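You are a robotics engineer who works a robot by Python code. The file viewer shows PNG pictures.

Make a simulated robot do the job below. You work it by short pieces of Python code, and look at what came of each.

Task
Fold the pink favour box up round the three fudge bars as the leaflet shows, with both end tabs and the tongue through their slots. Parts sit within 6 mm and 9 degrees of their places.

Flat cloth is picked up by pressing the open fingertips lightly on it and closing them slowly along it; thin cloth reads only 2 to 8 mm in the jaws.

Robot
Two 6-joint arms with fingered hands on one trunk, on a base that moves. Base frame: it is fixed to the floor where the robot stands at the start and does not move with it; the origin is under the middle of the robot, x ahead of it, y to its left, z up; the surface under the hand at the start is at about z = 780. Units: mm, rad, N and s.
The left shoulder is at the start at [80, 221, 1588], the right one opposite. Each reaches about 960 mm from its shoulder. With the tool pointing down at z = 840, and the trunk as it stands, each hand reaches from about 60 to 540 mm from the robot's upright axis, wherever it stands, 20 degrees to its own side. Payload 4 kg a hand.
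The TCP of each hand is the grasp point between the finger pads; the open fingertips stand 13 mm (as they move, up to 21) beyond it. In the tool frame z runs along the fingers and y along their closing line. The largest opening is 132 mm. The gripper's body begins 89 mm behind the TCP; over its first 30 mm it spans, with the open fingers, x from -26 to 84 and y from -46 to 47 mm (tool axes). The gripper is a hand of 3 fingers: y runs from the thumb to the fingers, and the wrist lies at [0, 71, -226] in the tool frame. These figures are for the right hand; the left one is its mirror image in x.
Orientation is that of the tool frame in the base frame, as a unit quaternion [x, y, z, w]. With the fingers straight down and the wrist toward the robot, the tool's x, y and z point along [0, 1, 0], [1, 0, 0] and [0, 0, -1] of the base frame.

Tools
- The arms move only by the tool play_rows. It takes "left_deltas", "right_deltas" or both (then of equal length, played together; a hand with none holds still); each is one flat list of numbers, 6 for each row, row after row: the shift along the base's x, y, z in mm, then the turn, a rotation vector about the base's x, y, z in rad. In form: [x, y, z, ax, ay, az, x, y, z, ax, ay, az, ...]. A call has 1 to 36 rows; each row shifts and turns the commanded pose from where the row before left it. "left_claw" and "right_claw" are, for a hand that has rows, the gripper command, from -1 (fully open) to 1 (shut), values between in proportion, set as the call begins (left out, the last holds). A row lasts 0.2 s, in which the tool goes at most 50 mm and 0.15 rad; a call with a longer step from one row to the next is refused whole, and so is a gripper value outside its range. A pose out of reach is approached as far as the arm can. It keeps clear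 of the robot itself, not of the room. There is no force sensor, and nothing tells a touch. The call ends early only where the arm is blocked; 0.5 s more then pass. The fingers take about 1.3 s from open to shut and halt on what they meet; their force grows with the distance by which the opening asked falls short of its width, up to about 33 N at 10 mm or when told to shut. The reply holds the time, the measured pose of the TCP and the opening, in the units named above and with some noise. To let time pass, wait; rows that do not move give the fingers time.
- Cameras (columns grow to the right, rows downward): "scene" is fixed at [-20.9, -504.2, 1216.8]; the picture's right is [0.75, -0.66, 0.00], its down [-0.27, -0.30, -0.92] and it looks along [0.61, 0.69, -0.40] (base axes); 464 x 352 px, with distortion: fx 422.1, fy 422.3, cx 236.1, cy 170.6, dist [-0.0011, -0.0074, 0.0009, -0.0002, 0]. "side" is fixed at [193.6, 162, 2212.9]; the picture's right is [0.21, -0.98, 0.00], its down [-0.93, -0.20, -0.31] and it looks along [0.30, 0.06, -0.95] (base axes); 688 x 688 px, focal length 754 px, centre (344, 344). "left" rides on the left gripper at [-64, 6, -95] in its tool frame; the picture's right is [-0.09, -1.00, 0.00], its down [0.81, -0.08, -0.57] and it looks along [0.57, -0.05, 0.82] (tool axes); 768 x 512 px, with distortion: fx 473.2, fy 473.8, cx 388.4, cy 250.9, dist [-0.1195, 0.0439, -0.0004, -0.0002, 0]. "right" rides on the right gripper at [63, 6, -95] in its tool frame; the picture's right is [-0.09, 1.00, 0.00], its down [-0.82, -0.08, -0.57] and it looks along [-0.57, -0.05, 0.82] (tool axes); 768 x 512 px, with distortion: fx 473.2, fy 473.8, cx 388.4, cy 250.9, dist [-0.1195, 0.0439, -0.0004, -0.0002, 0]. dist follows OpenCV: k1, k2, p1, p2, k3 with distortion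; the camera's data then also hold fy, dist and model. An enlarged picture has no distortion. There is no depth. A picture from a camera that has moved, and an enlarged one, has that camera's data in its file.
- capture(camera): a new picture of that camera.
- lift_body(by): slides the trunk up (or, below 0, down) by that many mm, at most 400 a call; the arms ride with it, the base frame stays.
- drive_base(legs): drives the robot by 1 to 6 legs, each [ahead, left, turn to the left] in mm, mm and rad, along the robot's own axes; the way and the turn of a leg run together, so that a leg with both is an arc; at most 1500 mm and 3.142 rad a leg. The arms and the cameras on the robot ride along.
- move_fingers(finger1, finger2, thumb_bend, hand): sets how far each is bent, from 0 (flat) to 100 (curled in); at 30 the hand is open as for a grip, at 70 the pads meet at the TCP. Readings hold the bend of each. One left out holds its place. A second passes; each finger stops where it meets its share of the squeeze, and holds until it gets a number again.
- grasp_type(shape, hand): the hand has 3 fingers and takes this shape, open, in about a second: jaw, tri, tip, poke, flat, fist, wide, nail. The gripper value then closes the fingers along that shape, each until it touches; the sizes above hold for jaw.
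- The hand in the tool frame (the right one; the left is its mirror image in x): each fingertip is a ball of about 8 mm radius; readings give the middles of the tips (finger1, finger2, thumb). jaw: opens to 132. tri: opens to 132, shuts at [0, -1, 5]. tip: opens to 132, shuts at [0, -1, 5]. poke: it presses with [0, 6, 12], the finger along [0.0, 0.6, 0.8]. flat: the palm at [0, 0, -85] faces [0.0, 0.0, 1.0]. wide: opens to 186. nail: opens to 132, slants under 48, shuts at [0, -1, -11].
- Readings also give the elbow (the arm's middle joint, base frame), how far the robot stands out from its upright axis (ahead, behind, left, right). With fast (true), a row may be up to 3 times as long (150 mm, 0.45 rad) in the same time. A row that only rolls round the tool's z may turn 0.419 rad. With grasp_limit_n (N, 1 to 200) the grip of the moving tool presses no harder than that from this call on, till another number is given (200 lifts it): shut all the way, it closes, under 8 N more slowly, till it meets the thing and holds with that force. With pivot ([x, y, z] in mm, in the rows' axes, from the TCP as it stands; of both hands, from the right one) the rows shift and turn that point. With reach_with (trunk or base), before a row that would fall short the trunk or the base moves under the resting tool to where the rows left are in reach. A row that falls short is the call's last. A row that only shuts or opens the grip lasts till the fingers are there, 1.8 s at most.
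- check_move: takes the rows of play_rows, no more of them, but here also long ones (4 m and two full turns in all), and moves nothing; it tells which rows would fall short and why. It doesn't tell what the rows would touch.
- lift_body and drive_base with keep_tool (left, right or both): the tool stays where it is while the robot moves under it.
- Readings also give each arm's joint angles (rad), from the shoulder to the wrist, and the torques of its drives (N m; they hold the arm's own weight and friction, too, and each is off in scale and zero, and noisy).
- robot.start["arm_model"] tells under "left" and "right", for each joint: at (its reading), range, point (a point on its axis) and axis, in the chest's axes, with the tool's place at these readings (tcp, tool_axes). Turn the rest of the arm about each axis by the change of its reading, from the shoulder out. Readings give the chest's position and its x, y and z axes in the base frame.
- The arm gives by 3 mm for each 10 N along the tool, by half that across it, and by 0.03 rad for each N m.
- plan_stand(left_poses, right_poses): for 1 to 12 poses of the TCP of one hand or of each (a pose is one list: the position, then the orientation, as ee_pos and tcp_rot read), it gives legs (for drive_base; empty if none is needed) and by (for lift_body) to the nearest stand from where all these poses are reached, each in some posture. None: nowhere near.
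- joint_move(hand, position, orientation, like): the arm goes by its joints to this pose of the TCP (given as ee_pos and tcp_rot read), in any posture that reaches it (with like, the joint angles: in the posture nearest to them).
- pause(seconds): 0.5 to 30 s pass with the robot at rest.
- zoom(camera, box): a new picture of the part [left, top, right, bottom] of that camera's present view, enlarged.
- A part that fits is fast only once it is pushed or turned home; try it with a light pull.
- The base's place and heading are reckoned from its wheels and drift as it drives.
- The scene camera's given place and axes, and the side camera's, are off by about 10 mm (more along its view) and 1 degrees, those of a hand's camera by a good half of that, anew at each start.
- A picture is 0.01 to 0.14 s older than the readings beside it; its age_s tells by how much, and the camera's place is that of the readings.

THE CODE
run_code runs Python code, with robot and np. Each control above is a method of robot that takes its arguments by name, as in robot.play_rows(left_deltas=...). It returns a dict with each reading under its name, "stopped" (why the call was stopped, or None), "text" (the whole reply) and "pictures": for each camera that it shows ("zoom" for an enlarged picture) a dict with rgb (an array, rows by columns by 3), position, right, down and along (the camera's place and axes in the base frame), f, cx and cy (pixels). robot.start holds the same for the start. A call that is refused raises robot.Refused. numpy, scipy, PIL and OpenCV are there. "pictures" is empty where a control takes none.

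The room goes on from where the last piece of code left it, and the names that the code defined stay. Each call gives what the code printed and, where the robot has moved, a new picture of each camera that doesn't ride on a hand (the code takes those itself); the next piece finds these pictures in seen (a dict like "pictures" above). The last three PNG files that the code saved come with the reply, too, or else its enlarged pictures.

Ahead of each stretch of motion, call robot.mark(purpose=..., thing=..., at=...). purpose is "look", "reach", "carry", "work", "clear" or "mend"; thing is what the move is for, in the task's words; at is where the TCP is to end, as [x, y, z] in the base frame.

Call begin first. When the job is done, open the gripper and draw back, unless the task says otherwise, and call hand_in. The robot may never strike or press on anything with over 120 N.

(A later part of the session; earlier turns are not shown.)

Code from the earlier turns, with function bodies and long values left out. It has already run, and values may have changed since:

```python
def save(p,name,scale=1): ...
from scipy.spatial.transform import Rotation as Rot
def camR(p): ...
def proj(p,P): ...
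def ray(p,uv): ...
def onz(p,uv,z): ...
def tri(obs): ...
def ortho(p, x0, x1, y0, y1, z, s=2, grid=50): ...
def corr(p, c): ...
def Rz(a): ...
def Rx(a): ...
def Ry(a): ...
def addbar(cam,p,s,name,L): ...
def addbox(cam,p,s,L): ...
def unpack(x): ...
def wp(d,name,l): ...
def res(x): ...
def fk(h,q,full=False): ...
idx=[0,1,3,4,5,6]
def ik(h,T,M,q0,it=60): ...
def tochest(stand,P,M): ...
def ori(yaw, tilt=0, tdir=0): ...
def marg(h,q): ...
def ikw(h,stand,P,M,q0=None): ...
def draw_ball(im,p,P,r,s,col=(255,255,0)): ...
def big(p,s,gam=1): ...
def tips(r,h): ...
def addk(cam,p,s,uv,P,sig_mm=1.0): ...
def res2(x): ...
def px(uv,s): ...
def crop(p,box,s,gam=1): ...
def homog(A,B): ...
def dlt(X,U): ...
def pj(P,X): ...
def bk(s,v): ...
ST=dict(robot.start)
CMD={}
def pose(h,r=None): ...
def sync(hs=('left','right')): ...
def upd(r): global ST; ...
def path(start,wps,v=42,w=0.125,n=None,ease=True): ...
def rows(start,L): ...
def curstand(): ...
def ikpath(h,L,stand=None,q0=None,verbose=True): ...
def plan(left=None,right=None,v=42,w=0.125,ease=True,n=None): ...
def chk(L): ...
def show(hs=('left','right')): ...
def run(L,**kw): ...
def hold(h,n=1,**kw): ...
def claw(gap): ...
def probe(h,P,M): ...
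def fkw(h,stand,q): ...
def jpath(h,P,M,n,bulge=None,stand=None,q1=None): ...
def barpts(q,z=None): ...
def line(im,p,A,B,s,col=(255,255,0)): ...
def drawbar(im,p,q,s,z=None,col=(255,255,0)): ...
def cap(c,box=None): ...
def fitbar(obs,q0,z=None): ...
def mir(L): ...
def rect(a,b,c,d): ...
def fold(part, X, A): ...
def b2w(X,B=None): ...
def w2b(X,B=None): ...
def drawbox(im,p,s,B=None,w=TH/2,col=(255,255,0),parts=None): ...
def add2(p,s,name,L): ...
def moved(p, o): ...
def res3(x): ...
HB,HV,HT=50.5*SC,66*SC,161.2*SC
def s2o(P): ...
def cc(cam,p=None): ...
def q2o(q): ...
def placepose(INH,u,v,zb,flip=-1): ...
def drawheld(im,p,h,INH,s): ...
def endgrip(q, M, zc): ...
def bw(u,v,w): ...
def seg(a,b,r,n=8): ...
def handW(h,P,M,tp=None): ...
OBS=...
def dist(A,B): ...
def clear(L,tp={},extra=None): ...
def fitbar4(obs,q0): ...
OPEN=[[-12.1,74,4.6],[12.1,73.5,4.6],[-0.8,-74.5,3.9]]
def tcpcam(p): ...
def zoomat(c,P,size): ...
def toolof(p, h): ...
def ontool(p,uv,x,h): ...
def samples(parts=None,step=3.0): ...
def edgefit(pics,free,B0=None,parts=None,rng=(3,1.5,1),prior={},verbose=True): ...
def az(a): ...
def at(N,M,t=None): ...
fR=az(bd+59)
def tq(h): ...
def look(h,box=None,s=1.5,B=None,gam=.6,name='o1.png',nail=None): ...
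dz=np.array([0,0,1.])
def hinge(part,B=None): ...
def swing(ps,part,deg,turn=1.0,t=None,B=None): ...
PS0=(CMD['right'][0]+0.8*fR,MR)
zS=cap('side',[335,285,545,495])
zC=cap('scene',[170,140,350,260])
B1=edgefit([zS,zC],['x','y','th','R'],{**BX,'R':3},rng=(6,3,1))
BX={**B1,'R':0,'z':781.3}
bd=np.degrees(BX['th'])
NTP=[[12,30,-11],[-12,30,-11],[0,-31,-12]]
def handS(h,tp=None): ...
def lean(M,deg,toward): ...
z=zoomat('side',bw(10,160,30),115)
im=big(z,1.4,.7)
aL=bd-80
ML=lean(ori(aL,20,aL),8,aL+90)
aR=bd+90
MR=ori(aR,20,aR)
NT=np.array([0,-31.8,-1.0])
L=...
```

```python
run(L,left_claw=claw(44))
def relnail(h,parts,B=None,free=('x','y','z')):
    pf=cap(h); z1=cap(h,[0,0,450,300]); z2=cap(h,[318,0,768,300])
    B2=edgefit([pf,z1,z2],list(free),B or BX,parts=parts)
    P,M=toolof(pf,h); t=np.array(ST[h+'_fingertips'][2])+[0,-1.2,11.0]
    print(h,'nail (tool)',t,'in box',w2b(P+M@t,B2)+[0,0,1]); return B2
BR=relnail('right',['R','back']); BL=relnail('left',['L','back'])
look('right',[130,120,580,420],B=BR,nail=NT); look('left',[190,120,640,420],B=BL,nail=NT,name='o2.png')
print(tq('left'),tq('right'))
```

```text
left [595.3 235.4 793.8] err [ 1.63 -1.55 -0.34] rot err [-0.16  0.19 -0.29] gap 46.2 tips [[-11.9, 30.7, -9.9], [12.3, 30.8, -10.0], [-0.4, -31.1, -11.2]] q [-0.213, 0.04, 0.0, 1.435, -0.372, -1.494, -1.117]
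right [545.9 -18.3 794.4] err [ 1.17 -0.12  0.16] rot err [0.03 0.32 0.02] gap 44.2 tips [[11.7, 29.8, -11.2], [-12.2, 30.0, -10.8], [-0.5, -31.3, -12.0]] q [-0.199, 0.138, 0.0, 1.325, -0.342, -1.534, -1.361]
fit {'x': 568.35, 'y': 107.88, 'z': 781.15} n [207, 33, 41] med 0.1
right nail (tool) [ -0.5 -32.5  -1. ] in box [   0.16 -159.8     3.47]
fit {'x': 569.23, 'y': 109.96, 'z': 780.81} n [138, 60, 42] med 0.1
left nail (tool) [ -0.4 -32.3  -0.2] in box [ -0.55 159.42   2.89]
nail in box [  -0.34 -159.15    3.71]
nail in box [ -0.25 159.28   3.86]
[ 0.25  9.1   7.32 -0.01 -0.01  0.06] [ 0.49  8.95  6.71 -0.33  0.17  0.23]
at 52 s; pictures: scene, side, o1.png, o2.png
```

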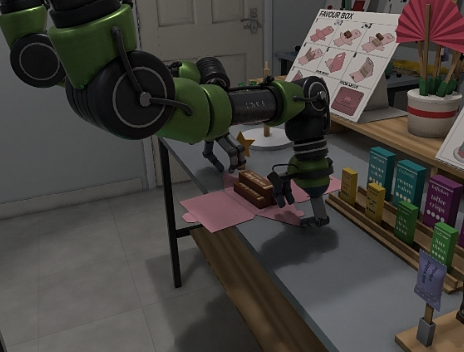

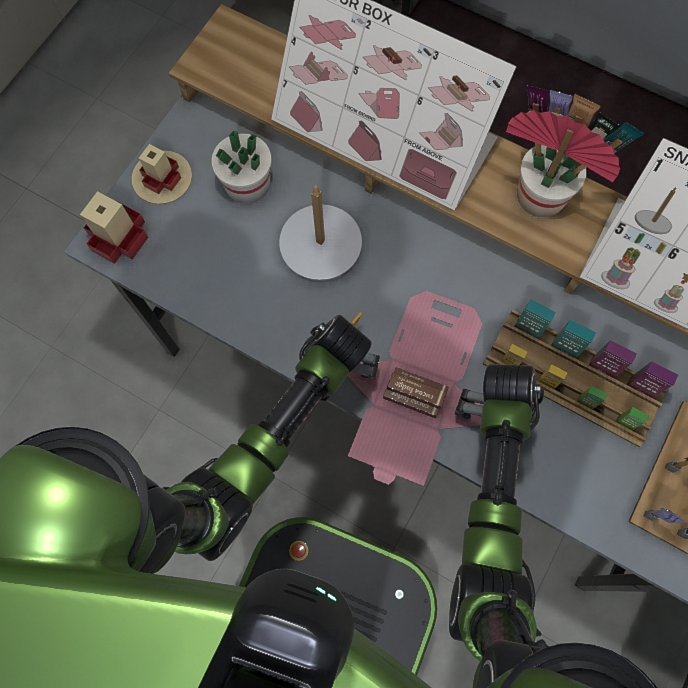

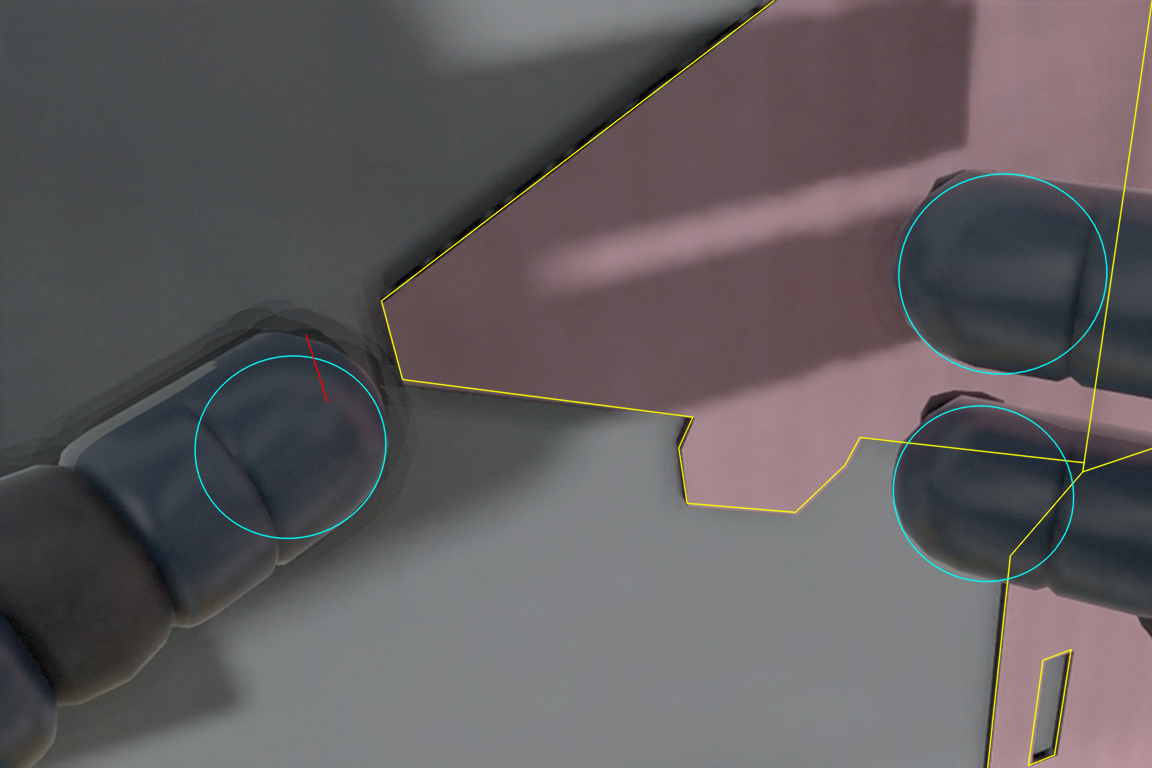

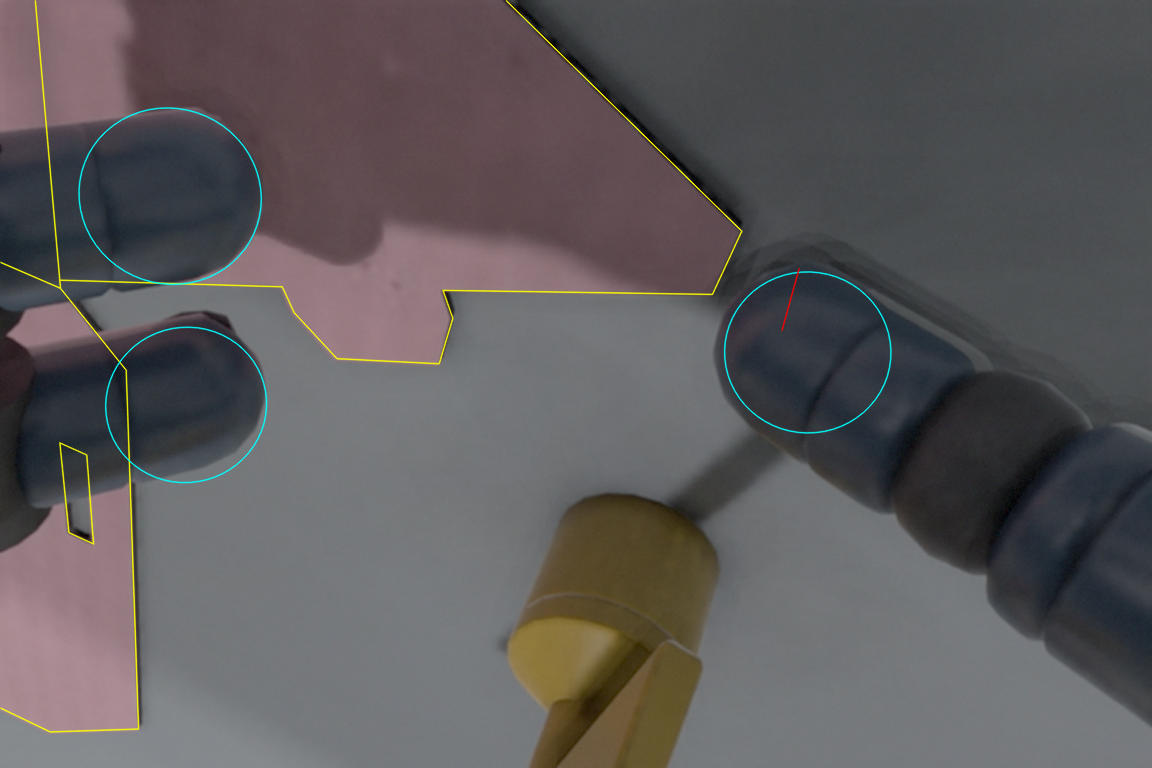

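```python
def sideview(P,name,B=None,h=None,crop_=160,s=6):
    z=zoomat('scene',P,78); q=cc(z); im=big(z,s,.5); drawbox(im,q,s,B or BX)
    if h:
        Pt,M=pose(h); 
        for t in tips(ST,h): draw_ball(im,q,t,8,s,(0,255,255))
        N=Pt+M@NT; line(im,q,N+M@[4,0,0],N-M@[4,0,0],s,(255,0,0))
    u,v=(proj(q,np.array(P))*s).astype(int); c=crop_*s//2
    save(im[max(0,v-c*3//4):v+c*3//4,max(0,u-c):u+c],name); return z
sideview(bw(0,-158,8),'o1.png',h='right'); sideview(bw(0,158,8),'o2.png',h='left')
```

```text
at 52 s; pictures: o1.png, o2.png
```

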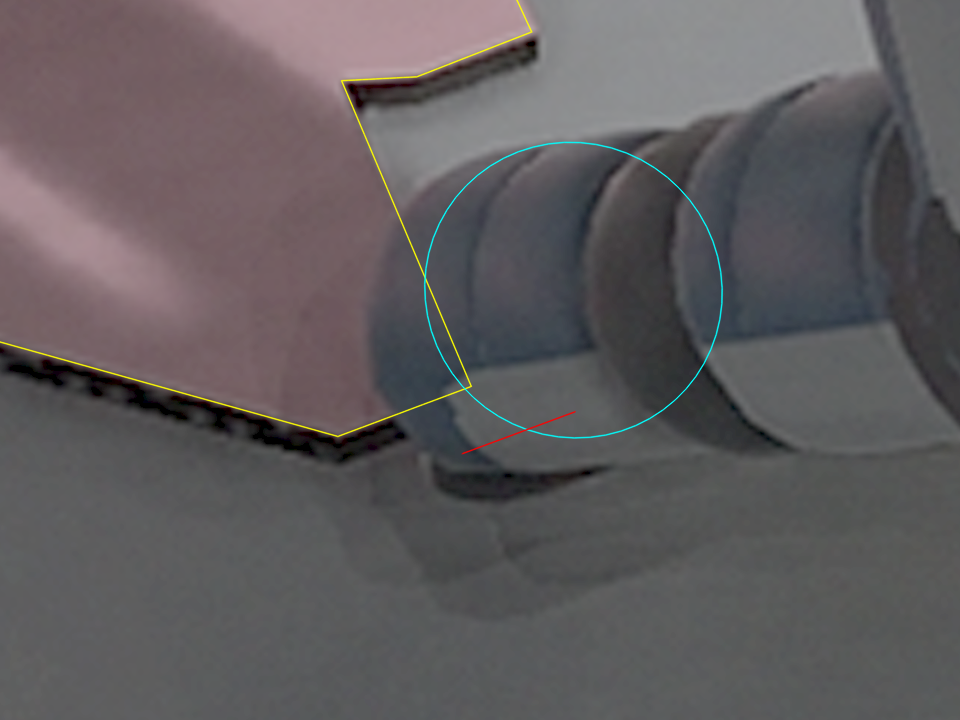

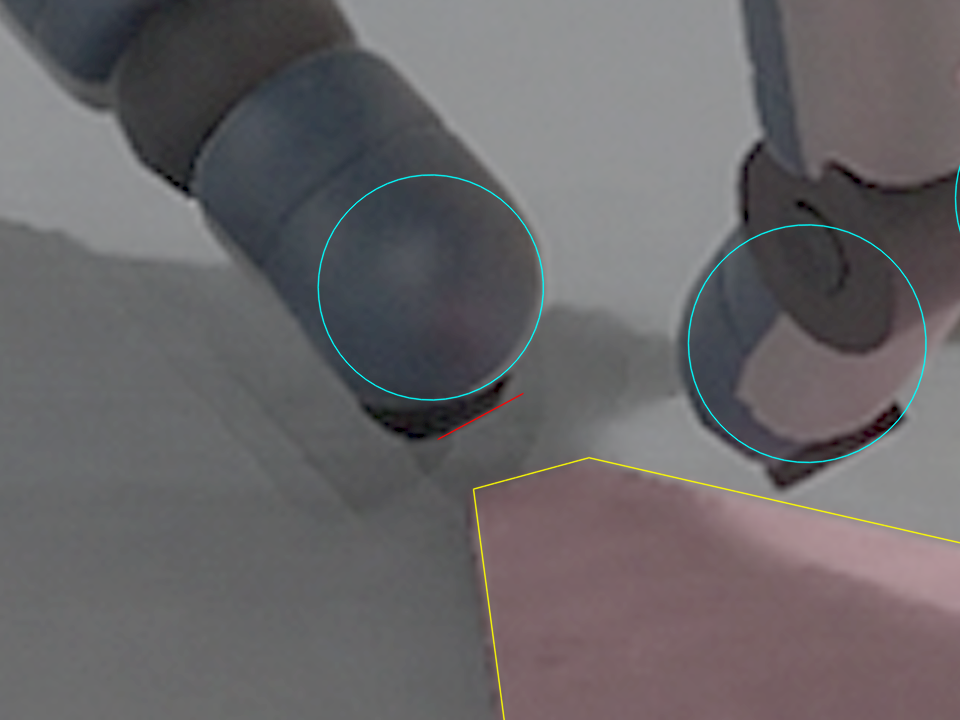

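```python
robot.mark(purpose='work',thing='both end flaps of the box',at=[float(x) for x in bw(0,125,45)])
ev=az(bd+90); eu_=az(bd)
PL,PR=CMD['left'][0],CMD['right'][0]
sq=[(0.3,-3),(1.5,-4.6),(5,-4.8),(8,-4.8),(9.7,-4.6)]
L={'left':[(PL-ev*a*.98+dz*(b+.4)+eu_*.5*min(1,a),ML) for a,b in sq],'right':[(PR+ev*a+dz*b,MR) for a,b in sq]}
run(L); print(tq('left'),tq('right'))
BR=relnail('right',['R','back']); BL=relnail('left',['L','back'])
look('right',[130,120,580,420],B=BR,nail=NT); look('left',[190,120,640,420],B=BL,nail=NT,name='o2.png')
sideview(bw(0,152,8),'o3.png',h='left');
```

```text
left [594.2 228.6 790.9] err [1.76 1.09 0.96] rot err [-0.05  0.2  -0.17] gap 45.4 tips [[-12.2, 30.6, -10.1], [12.1, 30.3, -11.8], [-0.3, -32.4, -11.5]] q [-0.236, 0.049, 0.0, 1.414, -0.375, -1.491, -1.089]
right [545.2 -11.  790.5] err [-1.29 -2.36  0.86] rot err [-0.09  0.24 -0.12] gap 44.8 tips [[11.7, 29.8, -11.2], [-12.2, 30.0, -10.8], [-0.6, -32.0, -12.0]] q [-0.22, 0.143, 0.0, 1.306, -0.344, -1.527, -1.335]
[-1.83  8.72  7.13  0.83  0.12  0.02] [-2.41  8.67  6.16  0.49  0.34  0.28]
fit {'x': 567.96, 'y': 107.33, 'z': 781.98} n [210, 25, 27] med 0.1
right nail (tool) [ -0.6 -33.2  -1. ] in box [  -0.27 -152.01   -1.  ]
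fit {'x': 569.31, 'y': 109.95, 'z': 781.91} n [164, 63, 40] med 0.1
left nail (tool) [ -0.3 -33.6  -0.5] in box [ -0.87 152.73  -1.15]
nail in box [  -0.87 -150.69   -0.53]
nail in box [ -0.46 151.25  -0.03]
at 54 s; pictures: scene, side, o1.png, o2.png, o3.png
```

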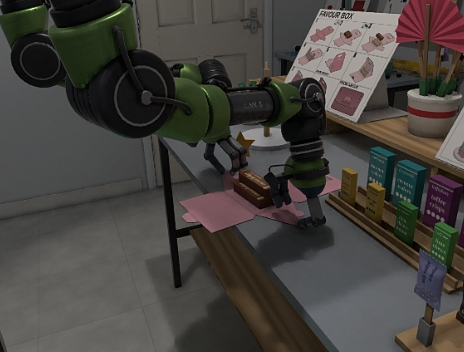

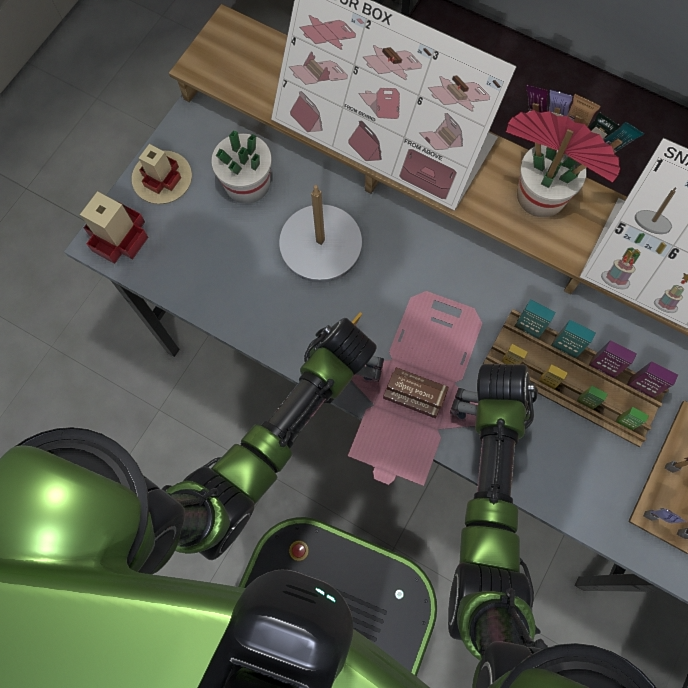

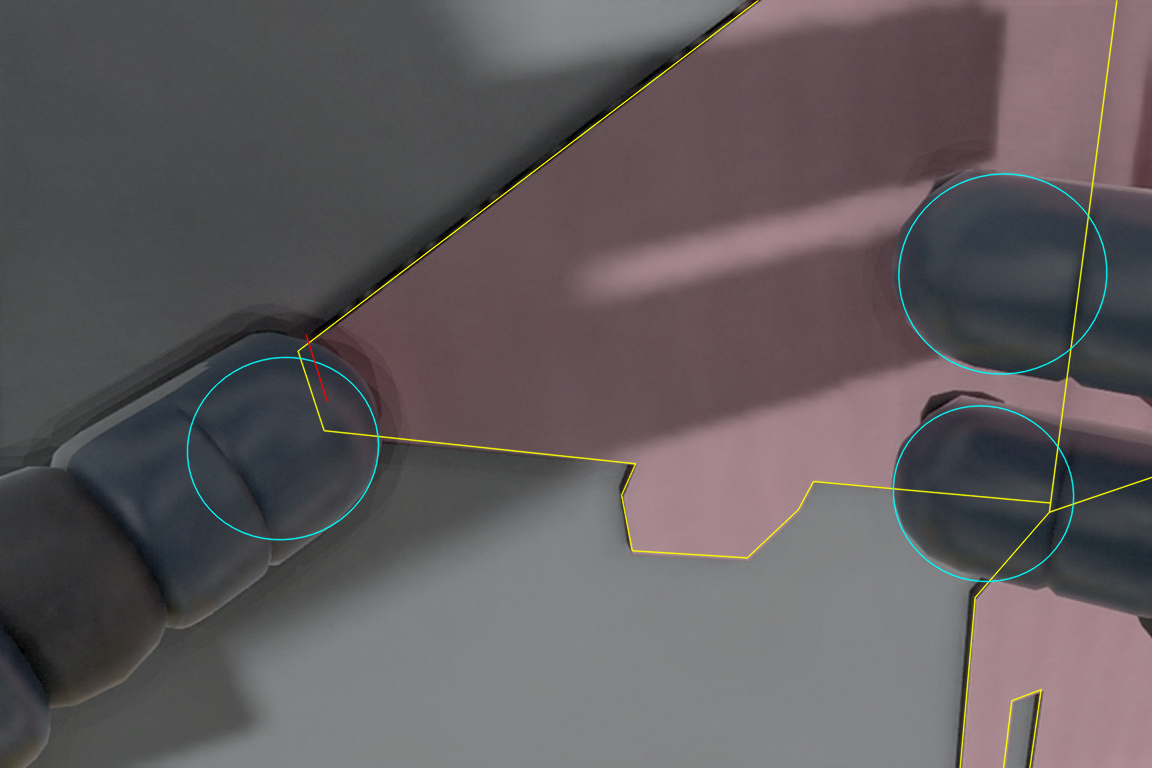

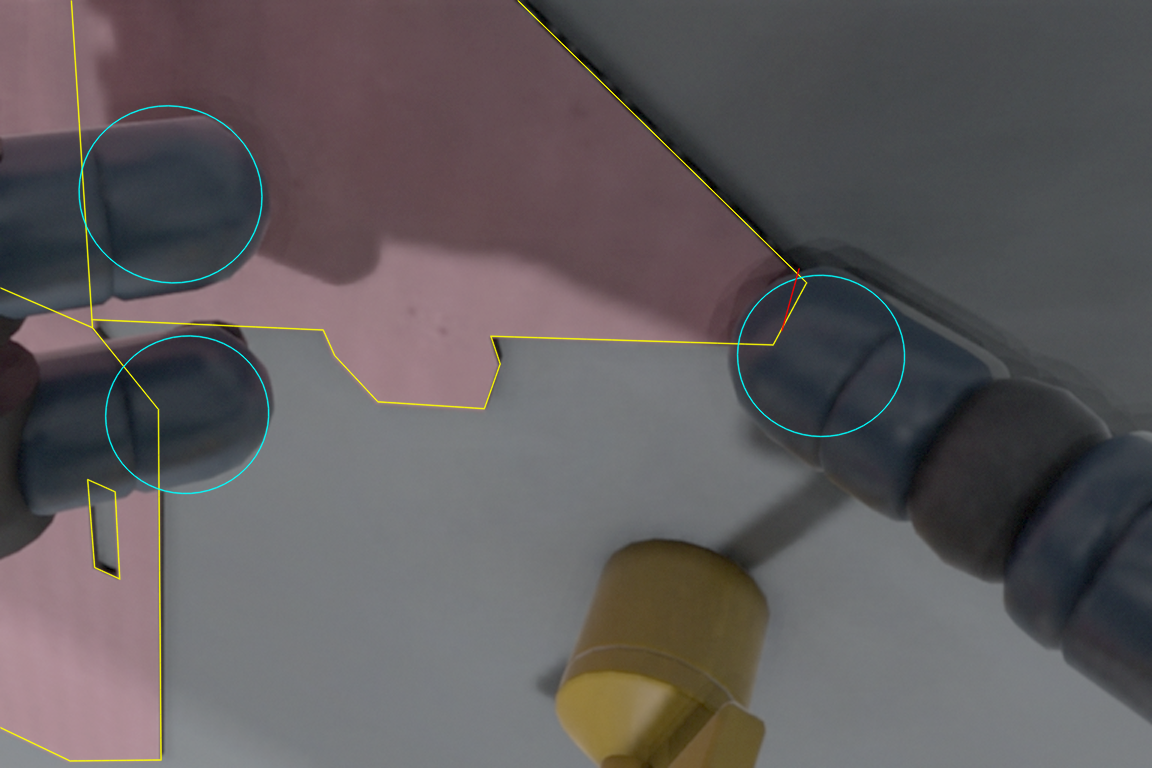

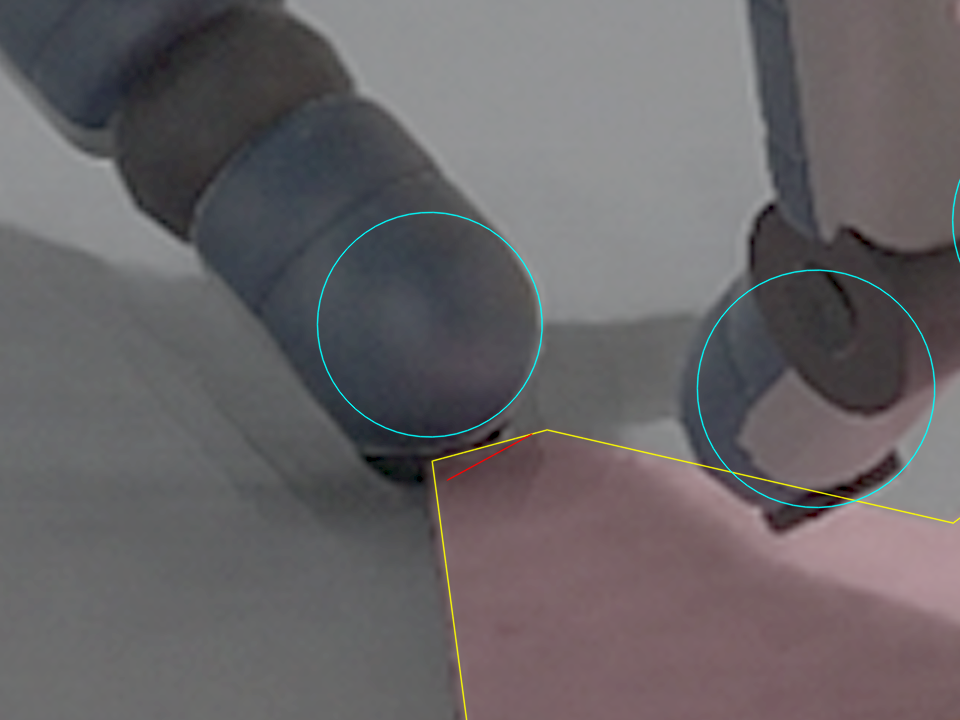

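```python
PSL=(CMD['left'][0]-0.8*ev,ML); PSR=(CMD['right'][0]+0.8*ev,MR)
angs=(0.3,2,5,8,10)
run({'left':[swing(PSL,'L',a,.25) for a in angs],'right':[swing(PSR,'R',a,.25) for a in angs]}); print(tq('left'),tq('right'))
def fitall(free,B,rng=(5,2.5,1),parts=None,prior={}):
    global zS,zC
    zS=cap('side',[335,285,545,495]); zC=cap('scene',[170,125,350,262])
    return edgefit([zS,zC],free,B,rng=rng,parts=parts,prior=prior)
B1=fitall(['x','y','th','L','R'],{**BX,'L':8,'R':8})
im=big(zC,2.2,.6); drawbox(im,cc(zC),2.2,B1); save(im,'o3.png')
look('right',[130,120,580,420],B=B1,nail=NT); look('left',[190,120,640,420],B=B1,nail=NT,name='o2.png');
```

```text
left [592.2 225.6 803.2] err [ 0.17  0.33 -0.13] rot err [-0.07  0.03 -0.24] gap 44.8 tips [[-12.2, 30.6, -10.1], [12.1, 30.3, -11.8], [-0.3, -32.4, -11.5]] q [-0.265, 0.045, 0.0, 1.457, -0.415, -1.548, -1.079]
right [545.3  -9.8 803.5] err [-1.59 -3.33  0.51] rot err [-0.04  0.1   0.  ] gap 44.7 tips [[11.7, 29.8, -11.2], [-12.2, 30.0, -10.8], [-0.6, -32.0, -12.0]] q [-0.246, 0.138, 0.0, 1.351, -0.384, -1.585, -1.325]
[-2.45 10.25  7.89  1.27  0.35 -0.03] [-2.56  9.63  7.7   1.07  0.31  0.1 ]
fit {'x': 567.29, 'y': 109.12, 'th': -10.41, 'L': 8.89, 'R': 9.58} n [448, 309] med 0.22
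nail in box [  -1.43 -150.43   14.54]
nail in box [  0.53 150.81  14.14]
at 55 s; pictures: scene, side, o3.png, o1.png, o2.png
```

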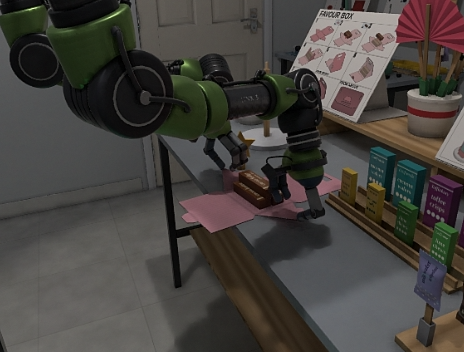

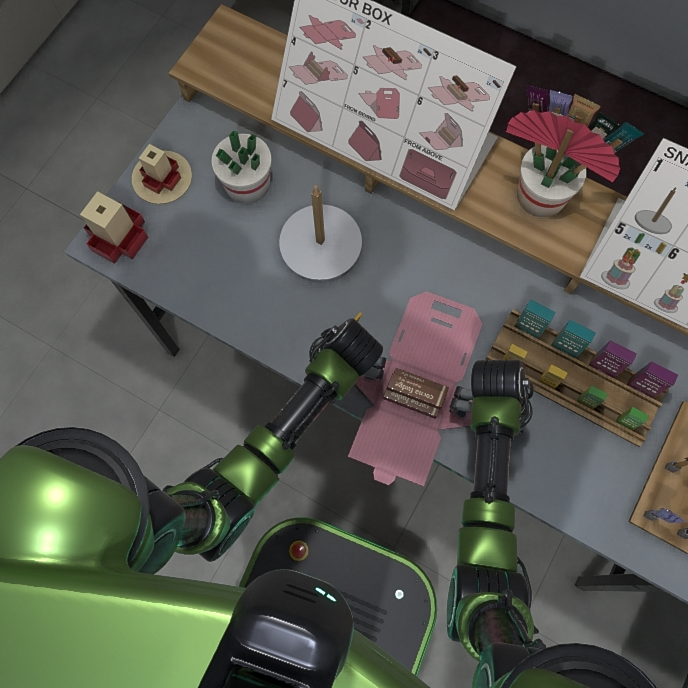

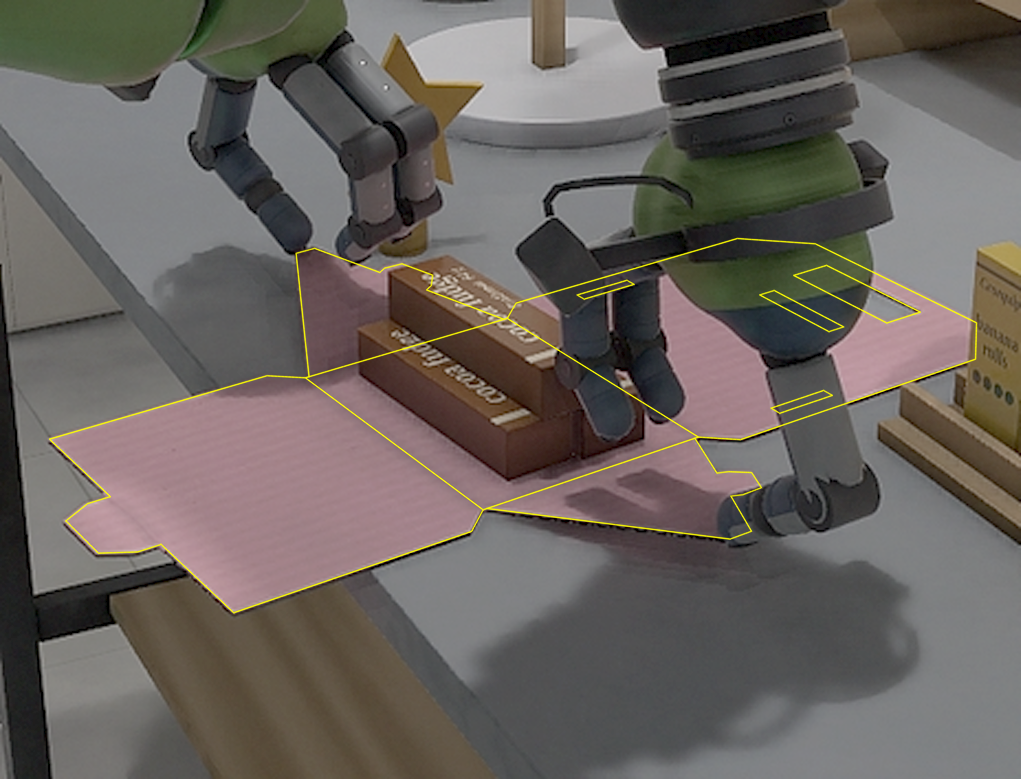

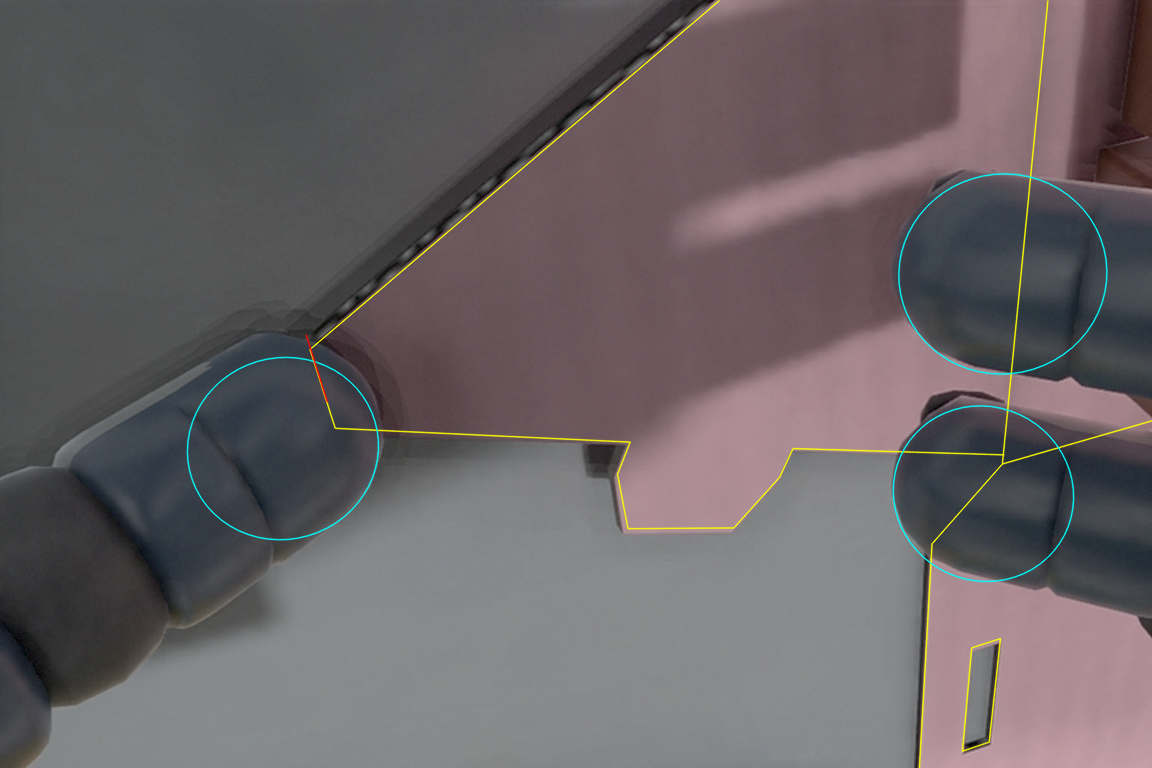

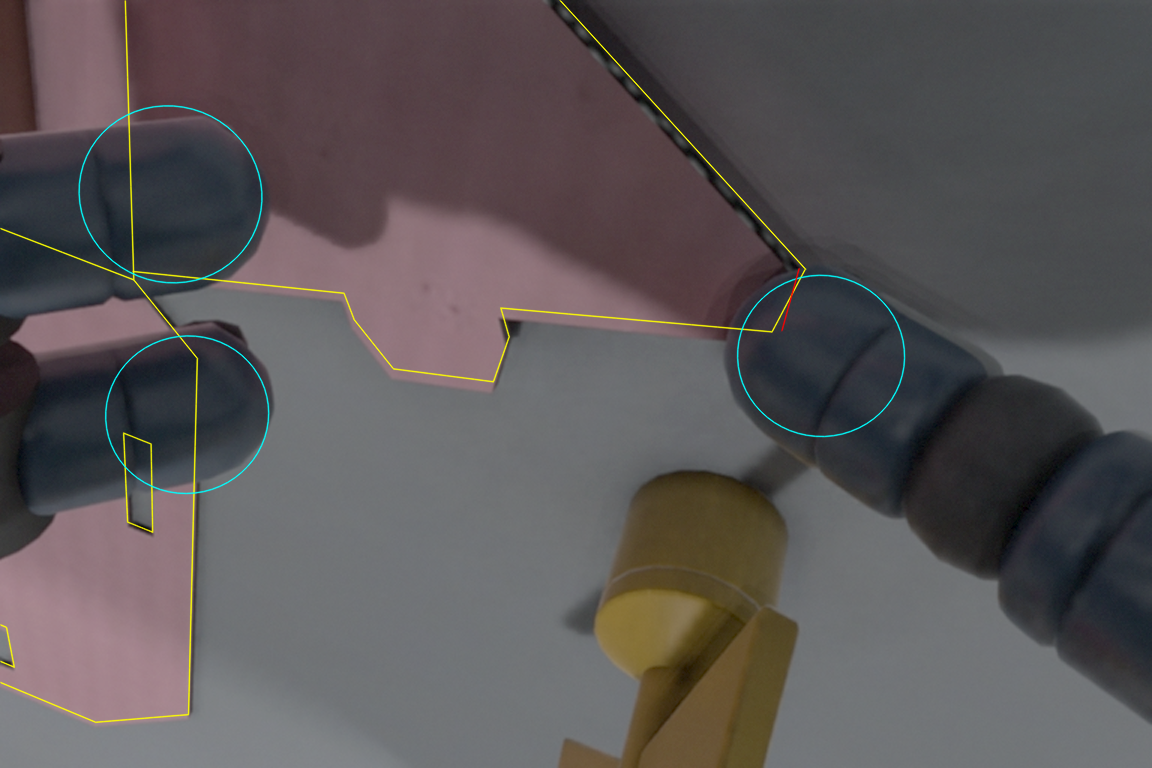

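```python
def barsS(B=None):
    S=[]
    for u,w in((-15.5,12.5),(16.5,12.5),(-1,33.5)):
        for du in(-9.5,0,9.5):
            for dw in(-5.5,5.5): S+=seg(b2w([u+du,-50,w+dw-1],B),b2w([u+du,48,w+dw-1],B),6,16)
    return np.array(S)
angs=(12,17,23,29,35,41,45)
L={'left':[swing(PSL,'L',a,.25) for a in angs],'right':[swing(PSR,'R',a,.25) for a in angs]}
chk(L); o=clear(L,extra={'bars':barsS()})
print([round(dist(handW('left',*a),handW('right',*b))) for a,b in zip(L['left'],L['right'])])
```

```text
left n 7 ik err 0.0 q min [-0.4   0.04  1.46 -0.55 -1.75 -1.07] max [-0.27  0.08  1.52 -0.42 -1.56 -1.02]
right n 7 ik err 0.0 q min [-0.39  0.14  1.35 -0.51 -1.77 -1.31] max [-0.26  0.18  1.41 -0.39 -1.59 -1.26]
every row is in reach
left fingertips at the last pose, as now bent (base frame): [[572.0, 173.0, 857.0], [596.0, 172.0, 861.0], [588.0, 234.0, 851.0]]
right fingertips at the last pose, as now bent (base frame): [[544.0, 46.0, 859.0], [568.0, 42.0, 859.0], [545.0, -16.0, 850.0]]
left clear {'star': 15, 'pole': 230, 'yellow': 198, 'teal': 236, 'rack': 182, 'lantern': 423, 'pot': 379, 'bars': 18, 'other': -20}
right clear {'star': 195, 'pole': 338, 'yellow': 78, 'teal': 132, 'rack': 79, 'lantern': 662, 'pot': 542, 'bars': 20, 'other': -20}
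[92, 78, 60, 40, 18, -4, -20]
at 55 s; pictures: scene, side
```

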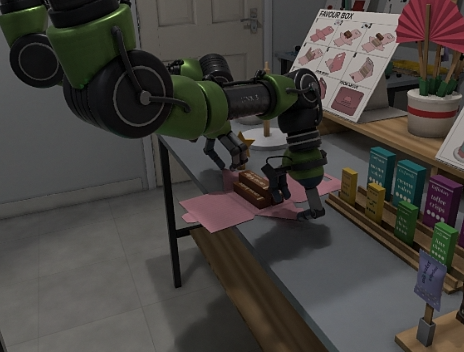

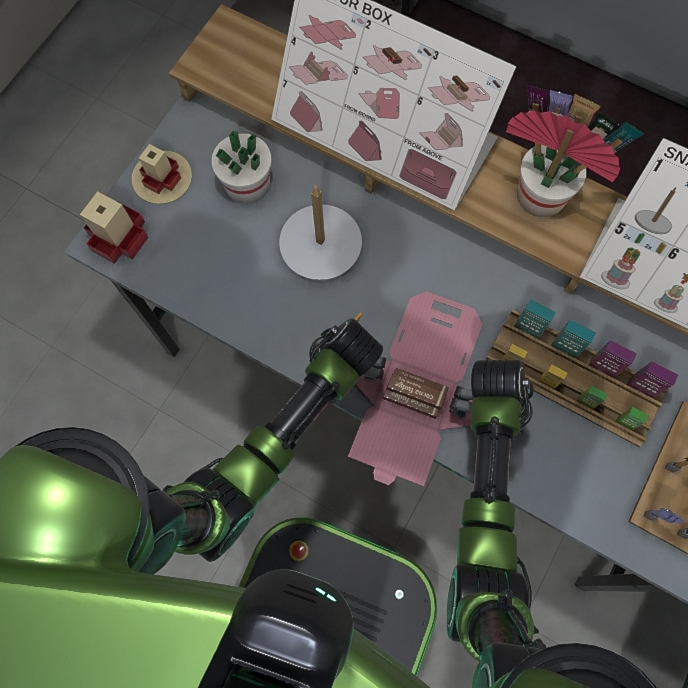

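```python
angs=(12,17,23,29,35,40,42)
tn=lambda a:(2.5+(a-10)*.08)/a
L={'left':[swing(PSL,'L',a,tn(a)) for a in angs],'right':[swing(PSR,'R',a,tn(a)) for a in angs]}
o=clear(L,extra={'bars':barsS()})
run(L); print(tq('left'),tq('right'))
B1=fitall(['x','y','th','L','R'],{**B1,'L':41,'R':41})
im=big(zC,2.2,.6); drawbox(im,cc(zC),2.2,B1); save(im,'o3.png')
look('right',[130,120,580,420],B=B1,nail=NT); look('left',[190,120,640,420],B=B1,nail=NT,name='o2.png');
```

```text
left clear {'star': 15, 'pole': 229, 'yellow': 205, 'teal': 244, 'rack': 190, 'lantern': 422, 'pot': 379, 'bars': 19, 'other': 37}
right clear {'star': 203, 'pole': 363, 'yellow': 78, 'teal': 132, 'rack': 79, 'lantern': 671, 'pot': 566, 'bars': 21, 'other': 37}
left [589.8 207.1 844.8] err [1.43 1.7  0.62] rot err [0.52 0.01 0.07] gap 42.8 tips [[-12.2, 30.6, -10.1], [12.1, 30.3, -11.8], [-0.5, -29.7, -12.1]] q [-0.34, 0.065, 0.0, 1.557, -0.463, -1.707, -1.063]
right [550.   11.6 845.9] err [-0.51 -1.57  2.07] rot err [-0.4   0.03 -0.09] gap 42.8 tips [[11.7, 29.8, -11.2], [-12.2, 30.0, -10.8], [0.1, -30.4, -12.4]] q [-0.319, 0.147, 0.0, 1.466, -0.429, -1.737, -1.309]
[-2.85 11.16  6.86  1.4   0.92  0.05] [-2.5   8.26  5.81  1.43  0.48  0.22]
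fit {'x': 567.7, 'y': 109.37, 'th': -10.53, 'L': 41.22, 'R': 41.3} n [363, 348] med 0.23
nail in box [  -1.09 -131.18   60.27]
nail in box [ -0.56 131.19  58.77]
at 57 s; pictures: scene, side, o3.png, o1.png, o2.png
```

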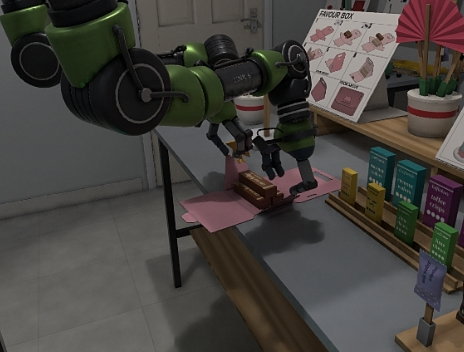

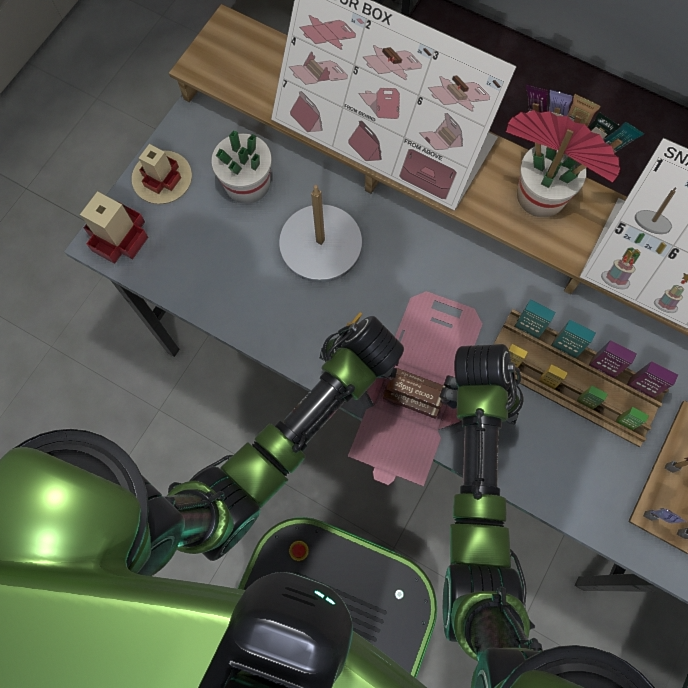

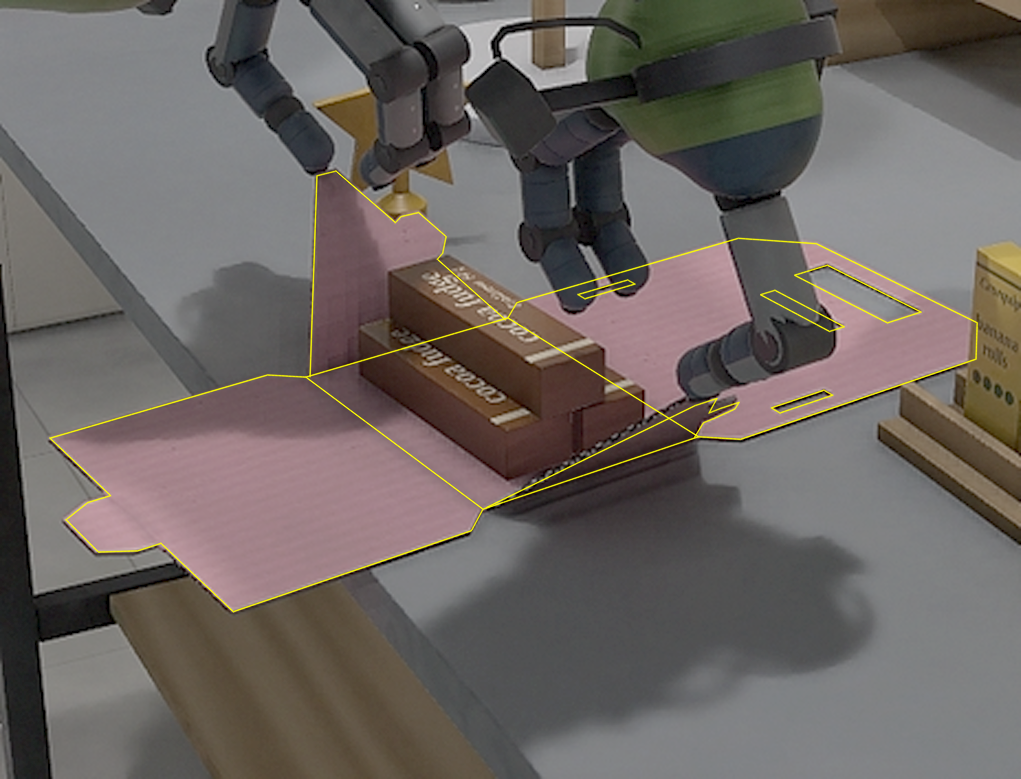

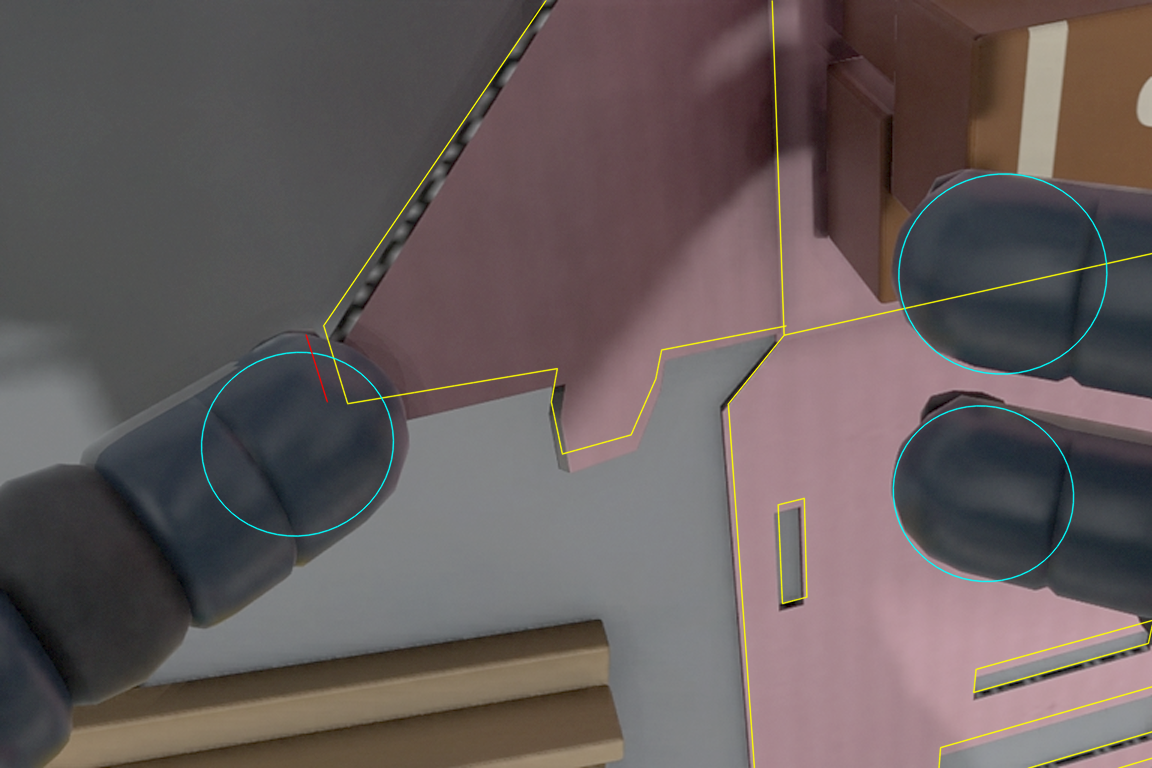

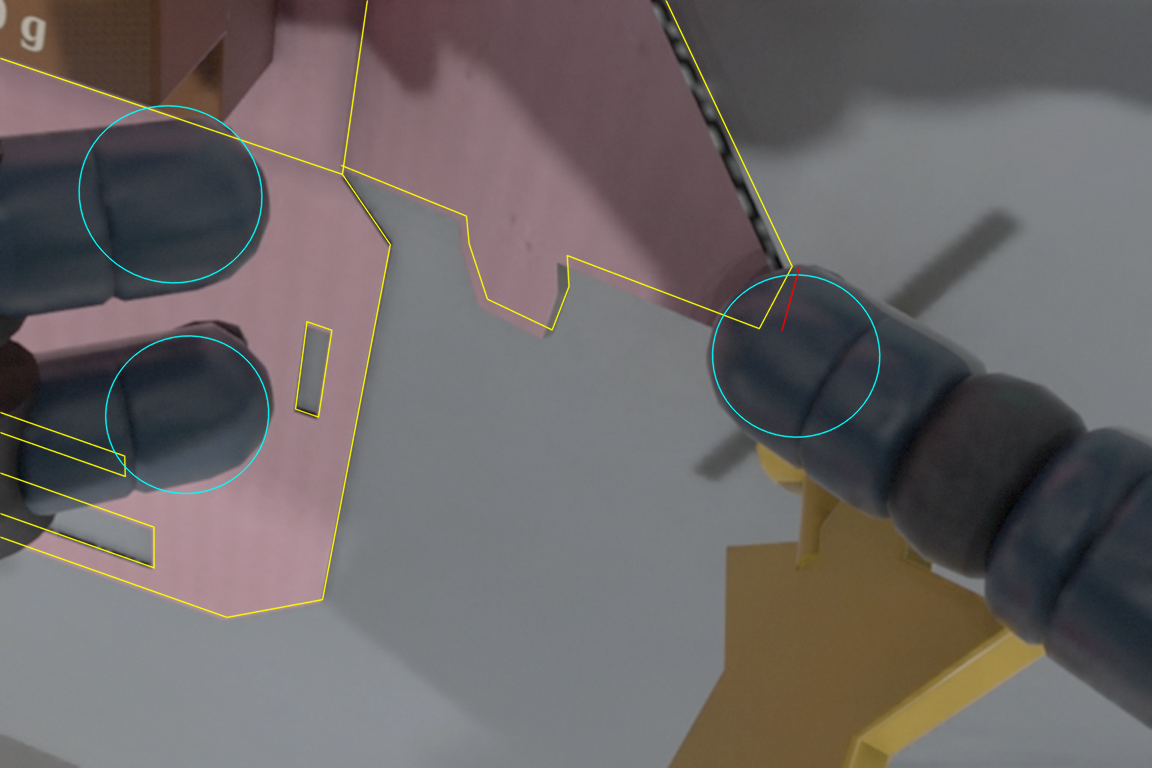

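```python
BX={**B1}; bd=np.degrees(BX['th']); ev=az(bd+90); eu_=az(bd)
TB=np.array([-0.3,-30.8,-12.0]); RB=9.0
def flap(side,ang,r,n,u=0.0,B=None):
    # point at radius r along the flap, n off its outer side
    s=1 if side=='L' else -1; a=np.radians(ang)
    return b2w([u,s*(HV+r*np.cos(a)+n*np.sin(a)),r*np.sin(a)-n*np.cos(a)],B)
def ballnow(h,t=None): return CMD[h][0]+CMD[h][1]@(TB if t is None else t)
print(w2b(ballnow('left')),w2b(ballnow('right')))
ML2=lean(ori(bd-72,23,bd-72),8,bd+18); MR2=ori(bd+80,24,bd+80)
L=plan(left=[at(flap('L',46,102,0,-2),ML2,TB)],right=[at(flap('R',46,102,0,-1),MR2,TB)],n=3)
o=clear(L,extra={'bars':barsS()})
run(L)
B1=fitall(['x','y','th','L','R'],{**B1,'L':33,'R':33},rng=(12,6,2.5,1))
im=big(zC,2.2,.6); drawbox(im,cc(zC),2.2,B1); save(im,'o3.png')
look('right',None,B=B1,s=1.3); look('left',None,B=B1,s=1.3,name='o2.png');
```

```text
[ -3.42 130.46  66.44] [   1.04 -130.58   66.19]
left clear {'star': 18, 'pole': 232, 'yellow': 208, 'teal': 245, 'rack': 195, 'lantern': 443, 'pot': 392, 'bars': 36, 'other': 62}
right clear {'star': 208, 'pole': 376, 'yellow': 92, 'teal': 147, 'rack': 101, 'lantern': 676, 'pot': 571, 'bars': 39, 'other': 62}
left [595.2 210.  856.6] err [ 0.16 -0.63  0.91] rot err [-0.31  0.03 -0.47] gap 43.6 tips [[-12.2, 30.6, -10.1], [12.1, 30.3, -11.8], [-0.5, -30.9, -12.3]] q [-0.258, 0.035, 0.0, 1.62, -0.323, -1.696, -1.004]
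right [551.9   6.5 856.5] err [-1.27 -0.44  0.26] rot err [ 0.04 -0.12  0.01] gap 43.2 tips [[11.7, 29.8, -11.2], [-12.2, 30.0, -10.8], [0.6, -30.7, -11.1]] q [-0.22, 0.112, 0.0, 1.536, -0.262, -1.745, -1.225]
fit {'x': 567.94, 'y': 109.27, 'th': -10.95, 'L': -2952.53, 'R': 19.79} n [426, 370] med 0.22
at 59 s; pictures: scene, side, o3.png, o1.png, o2.png
```

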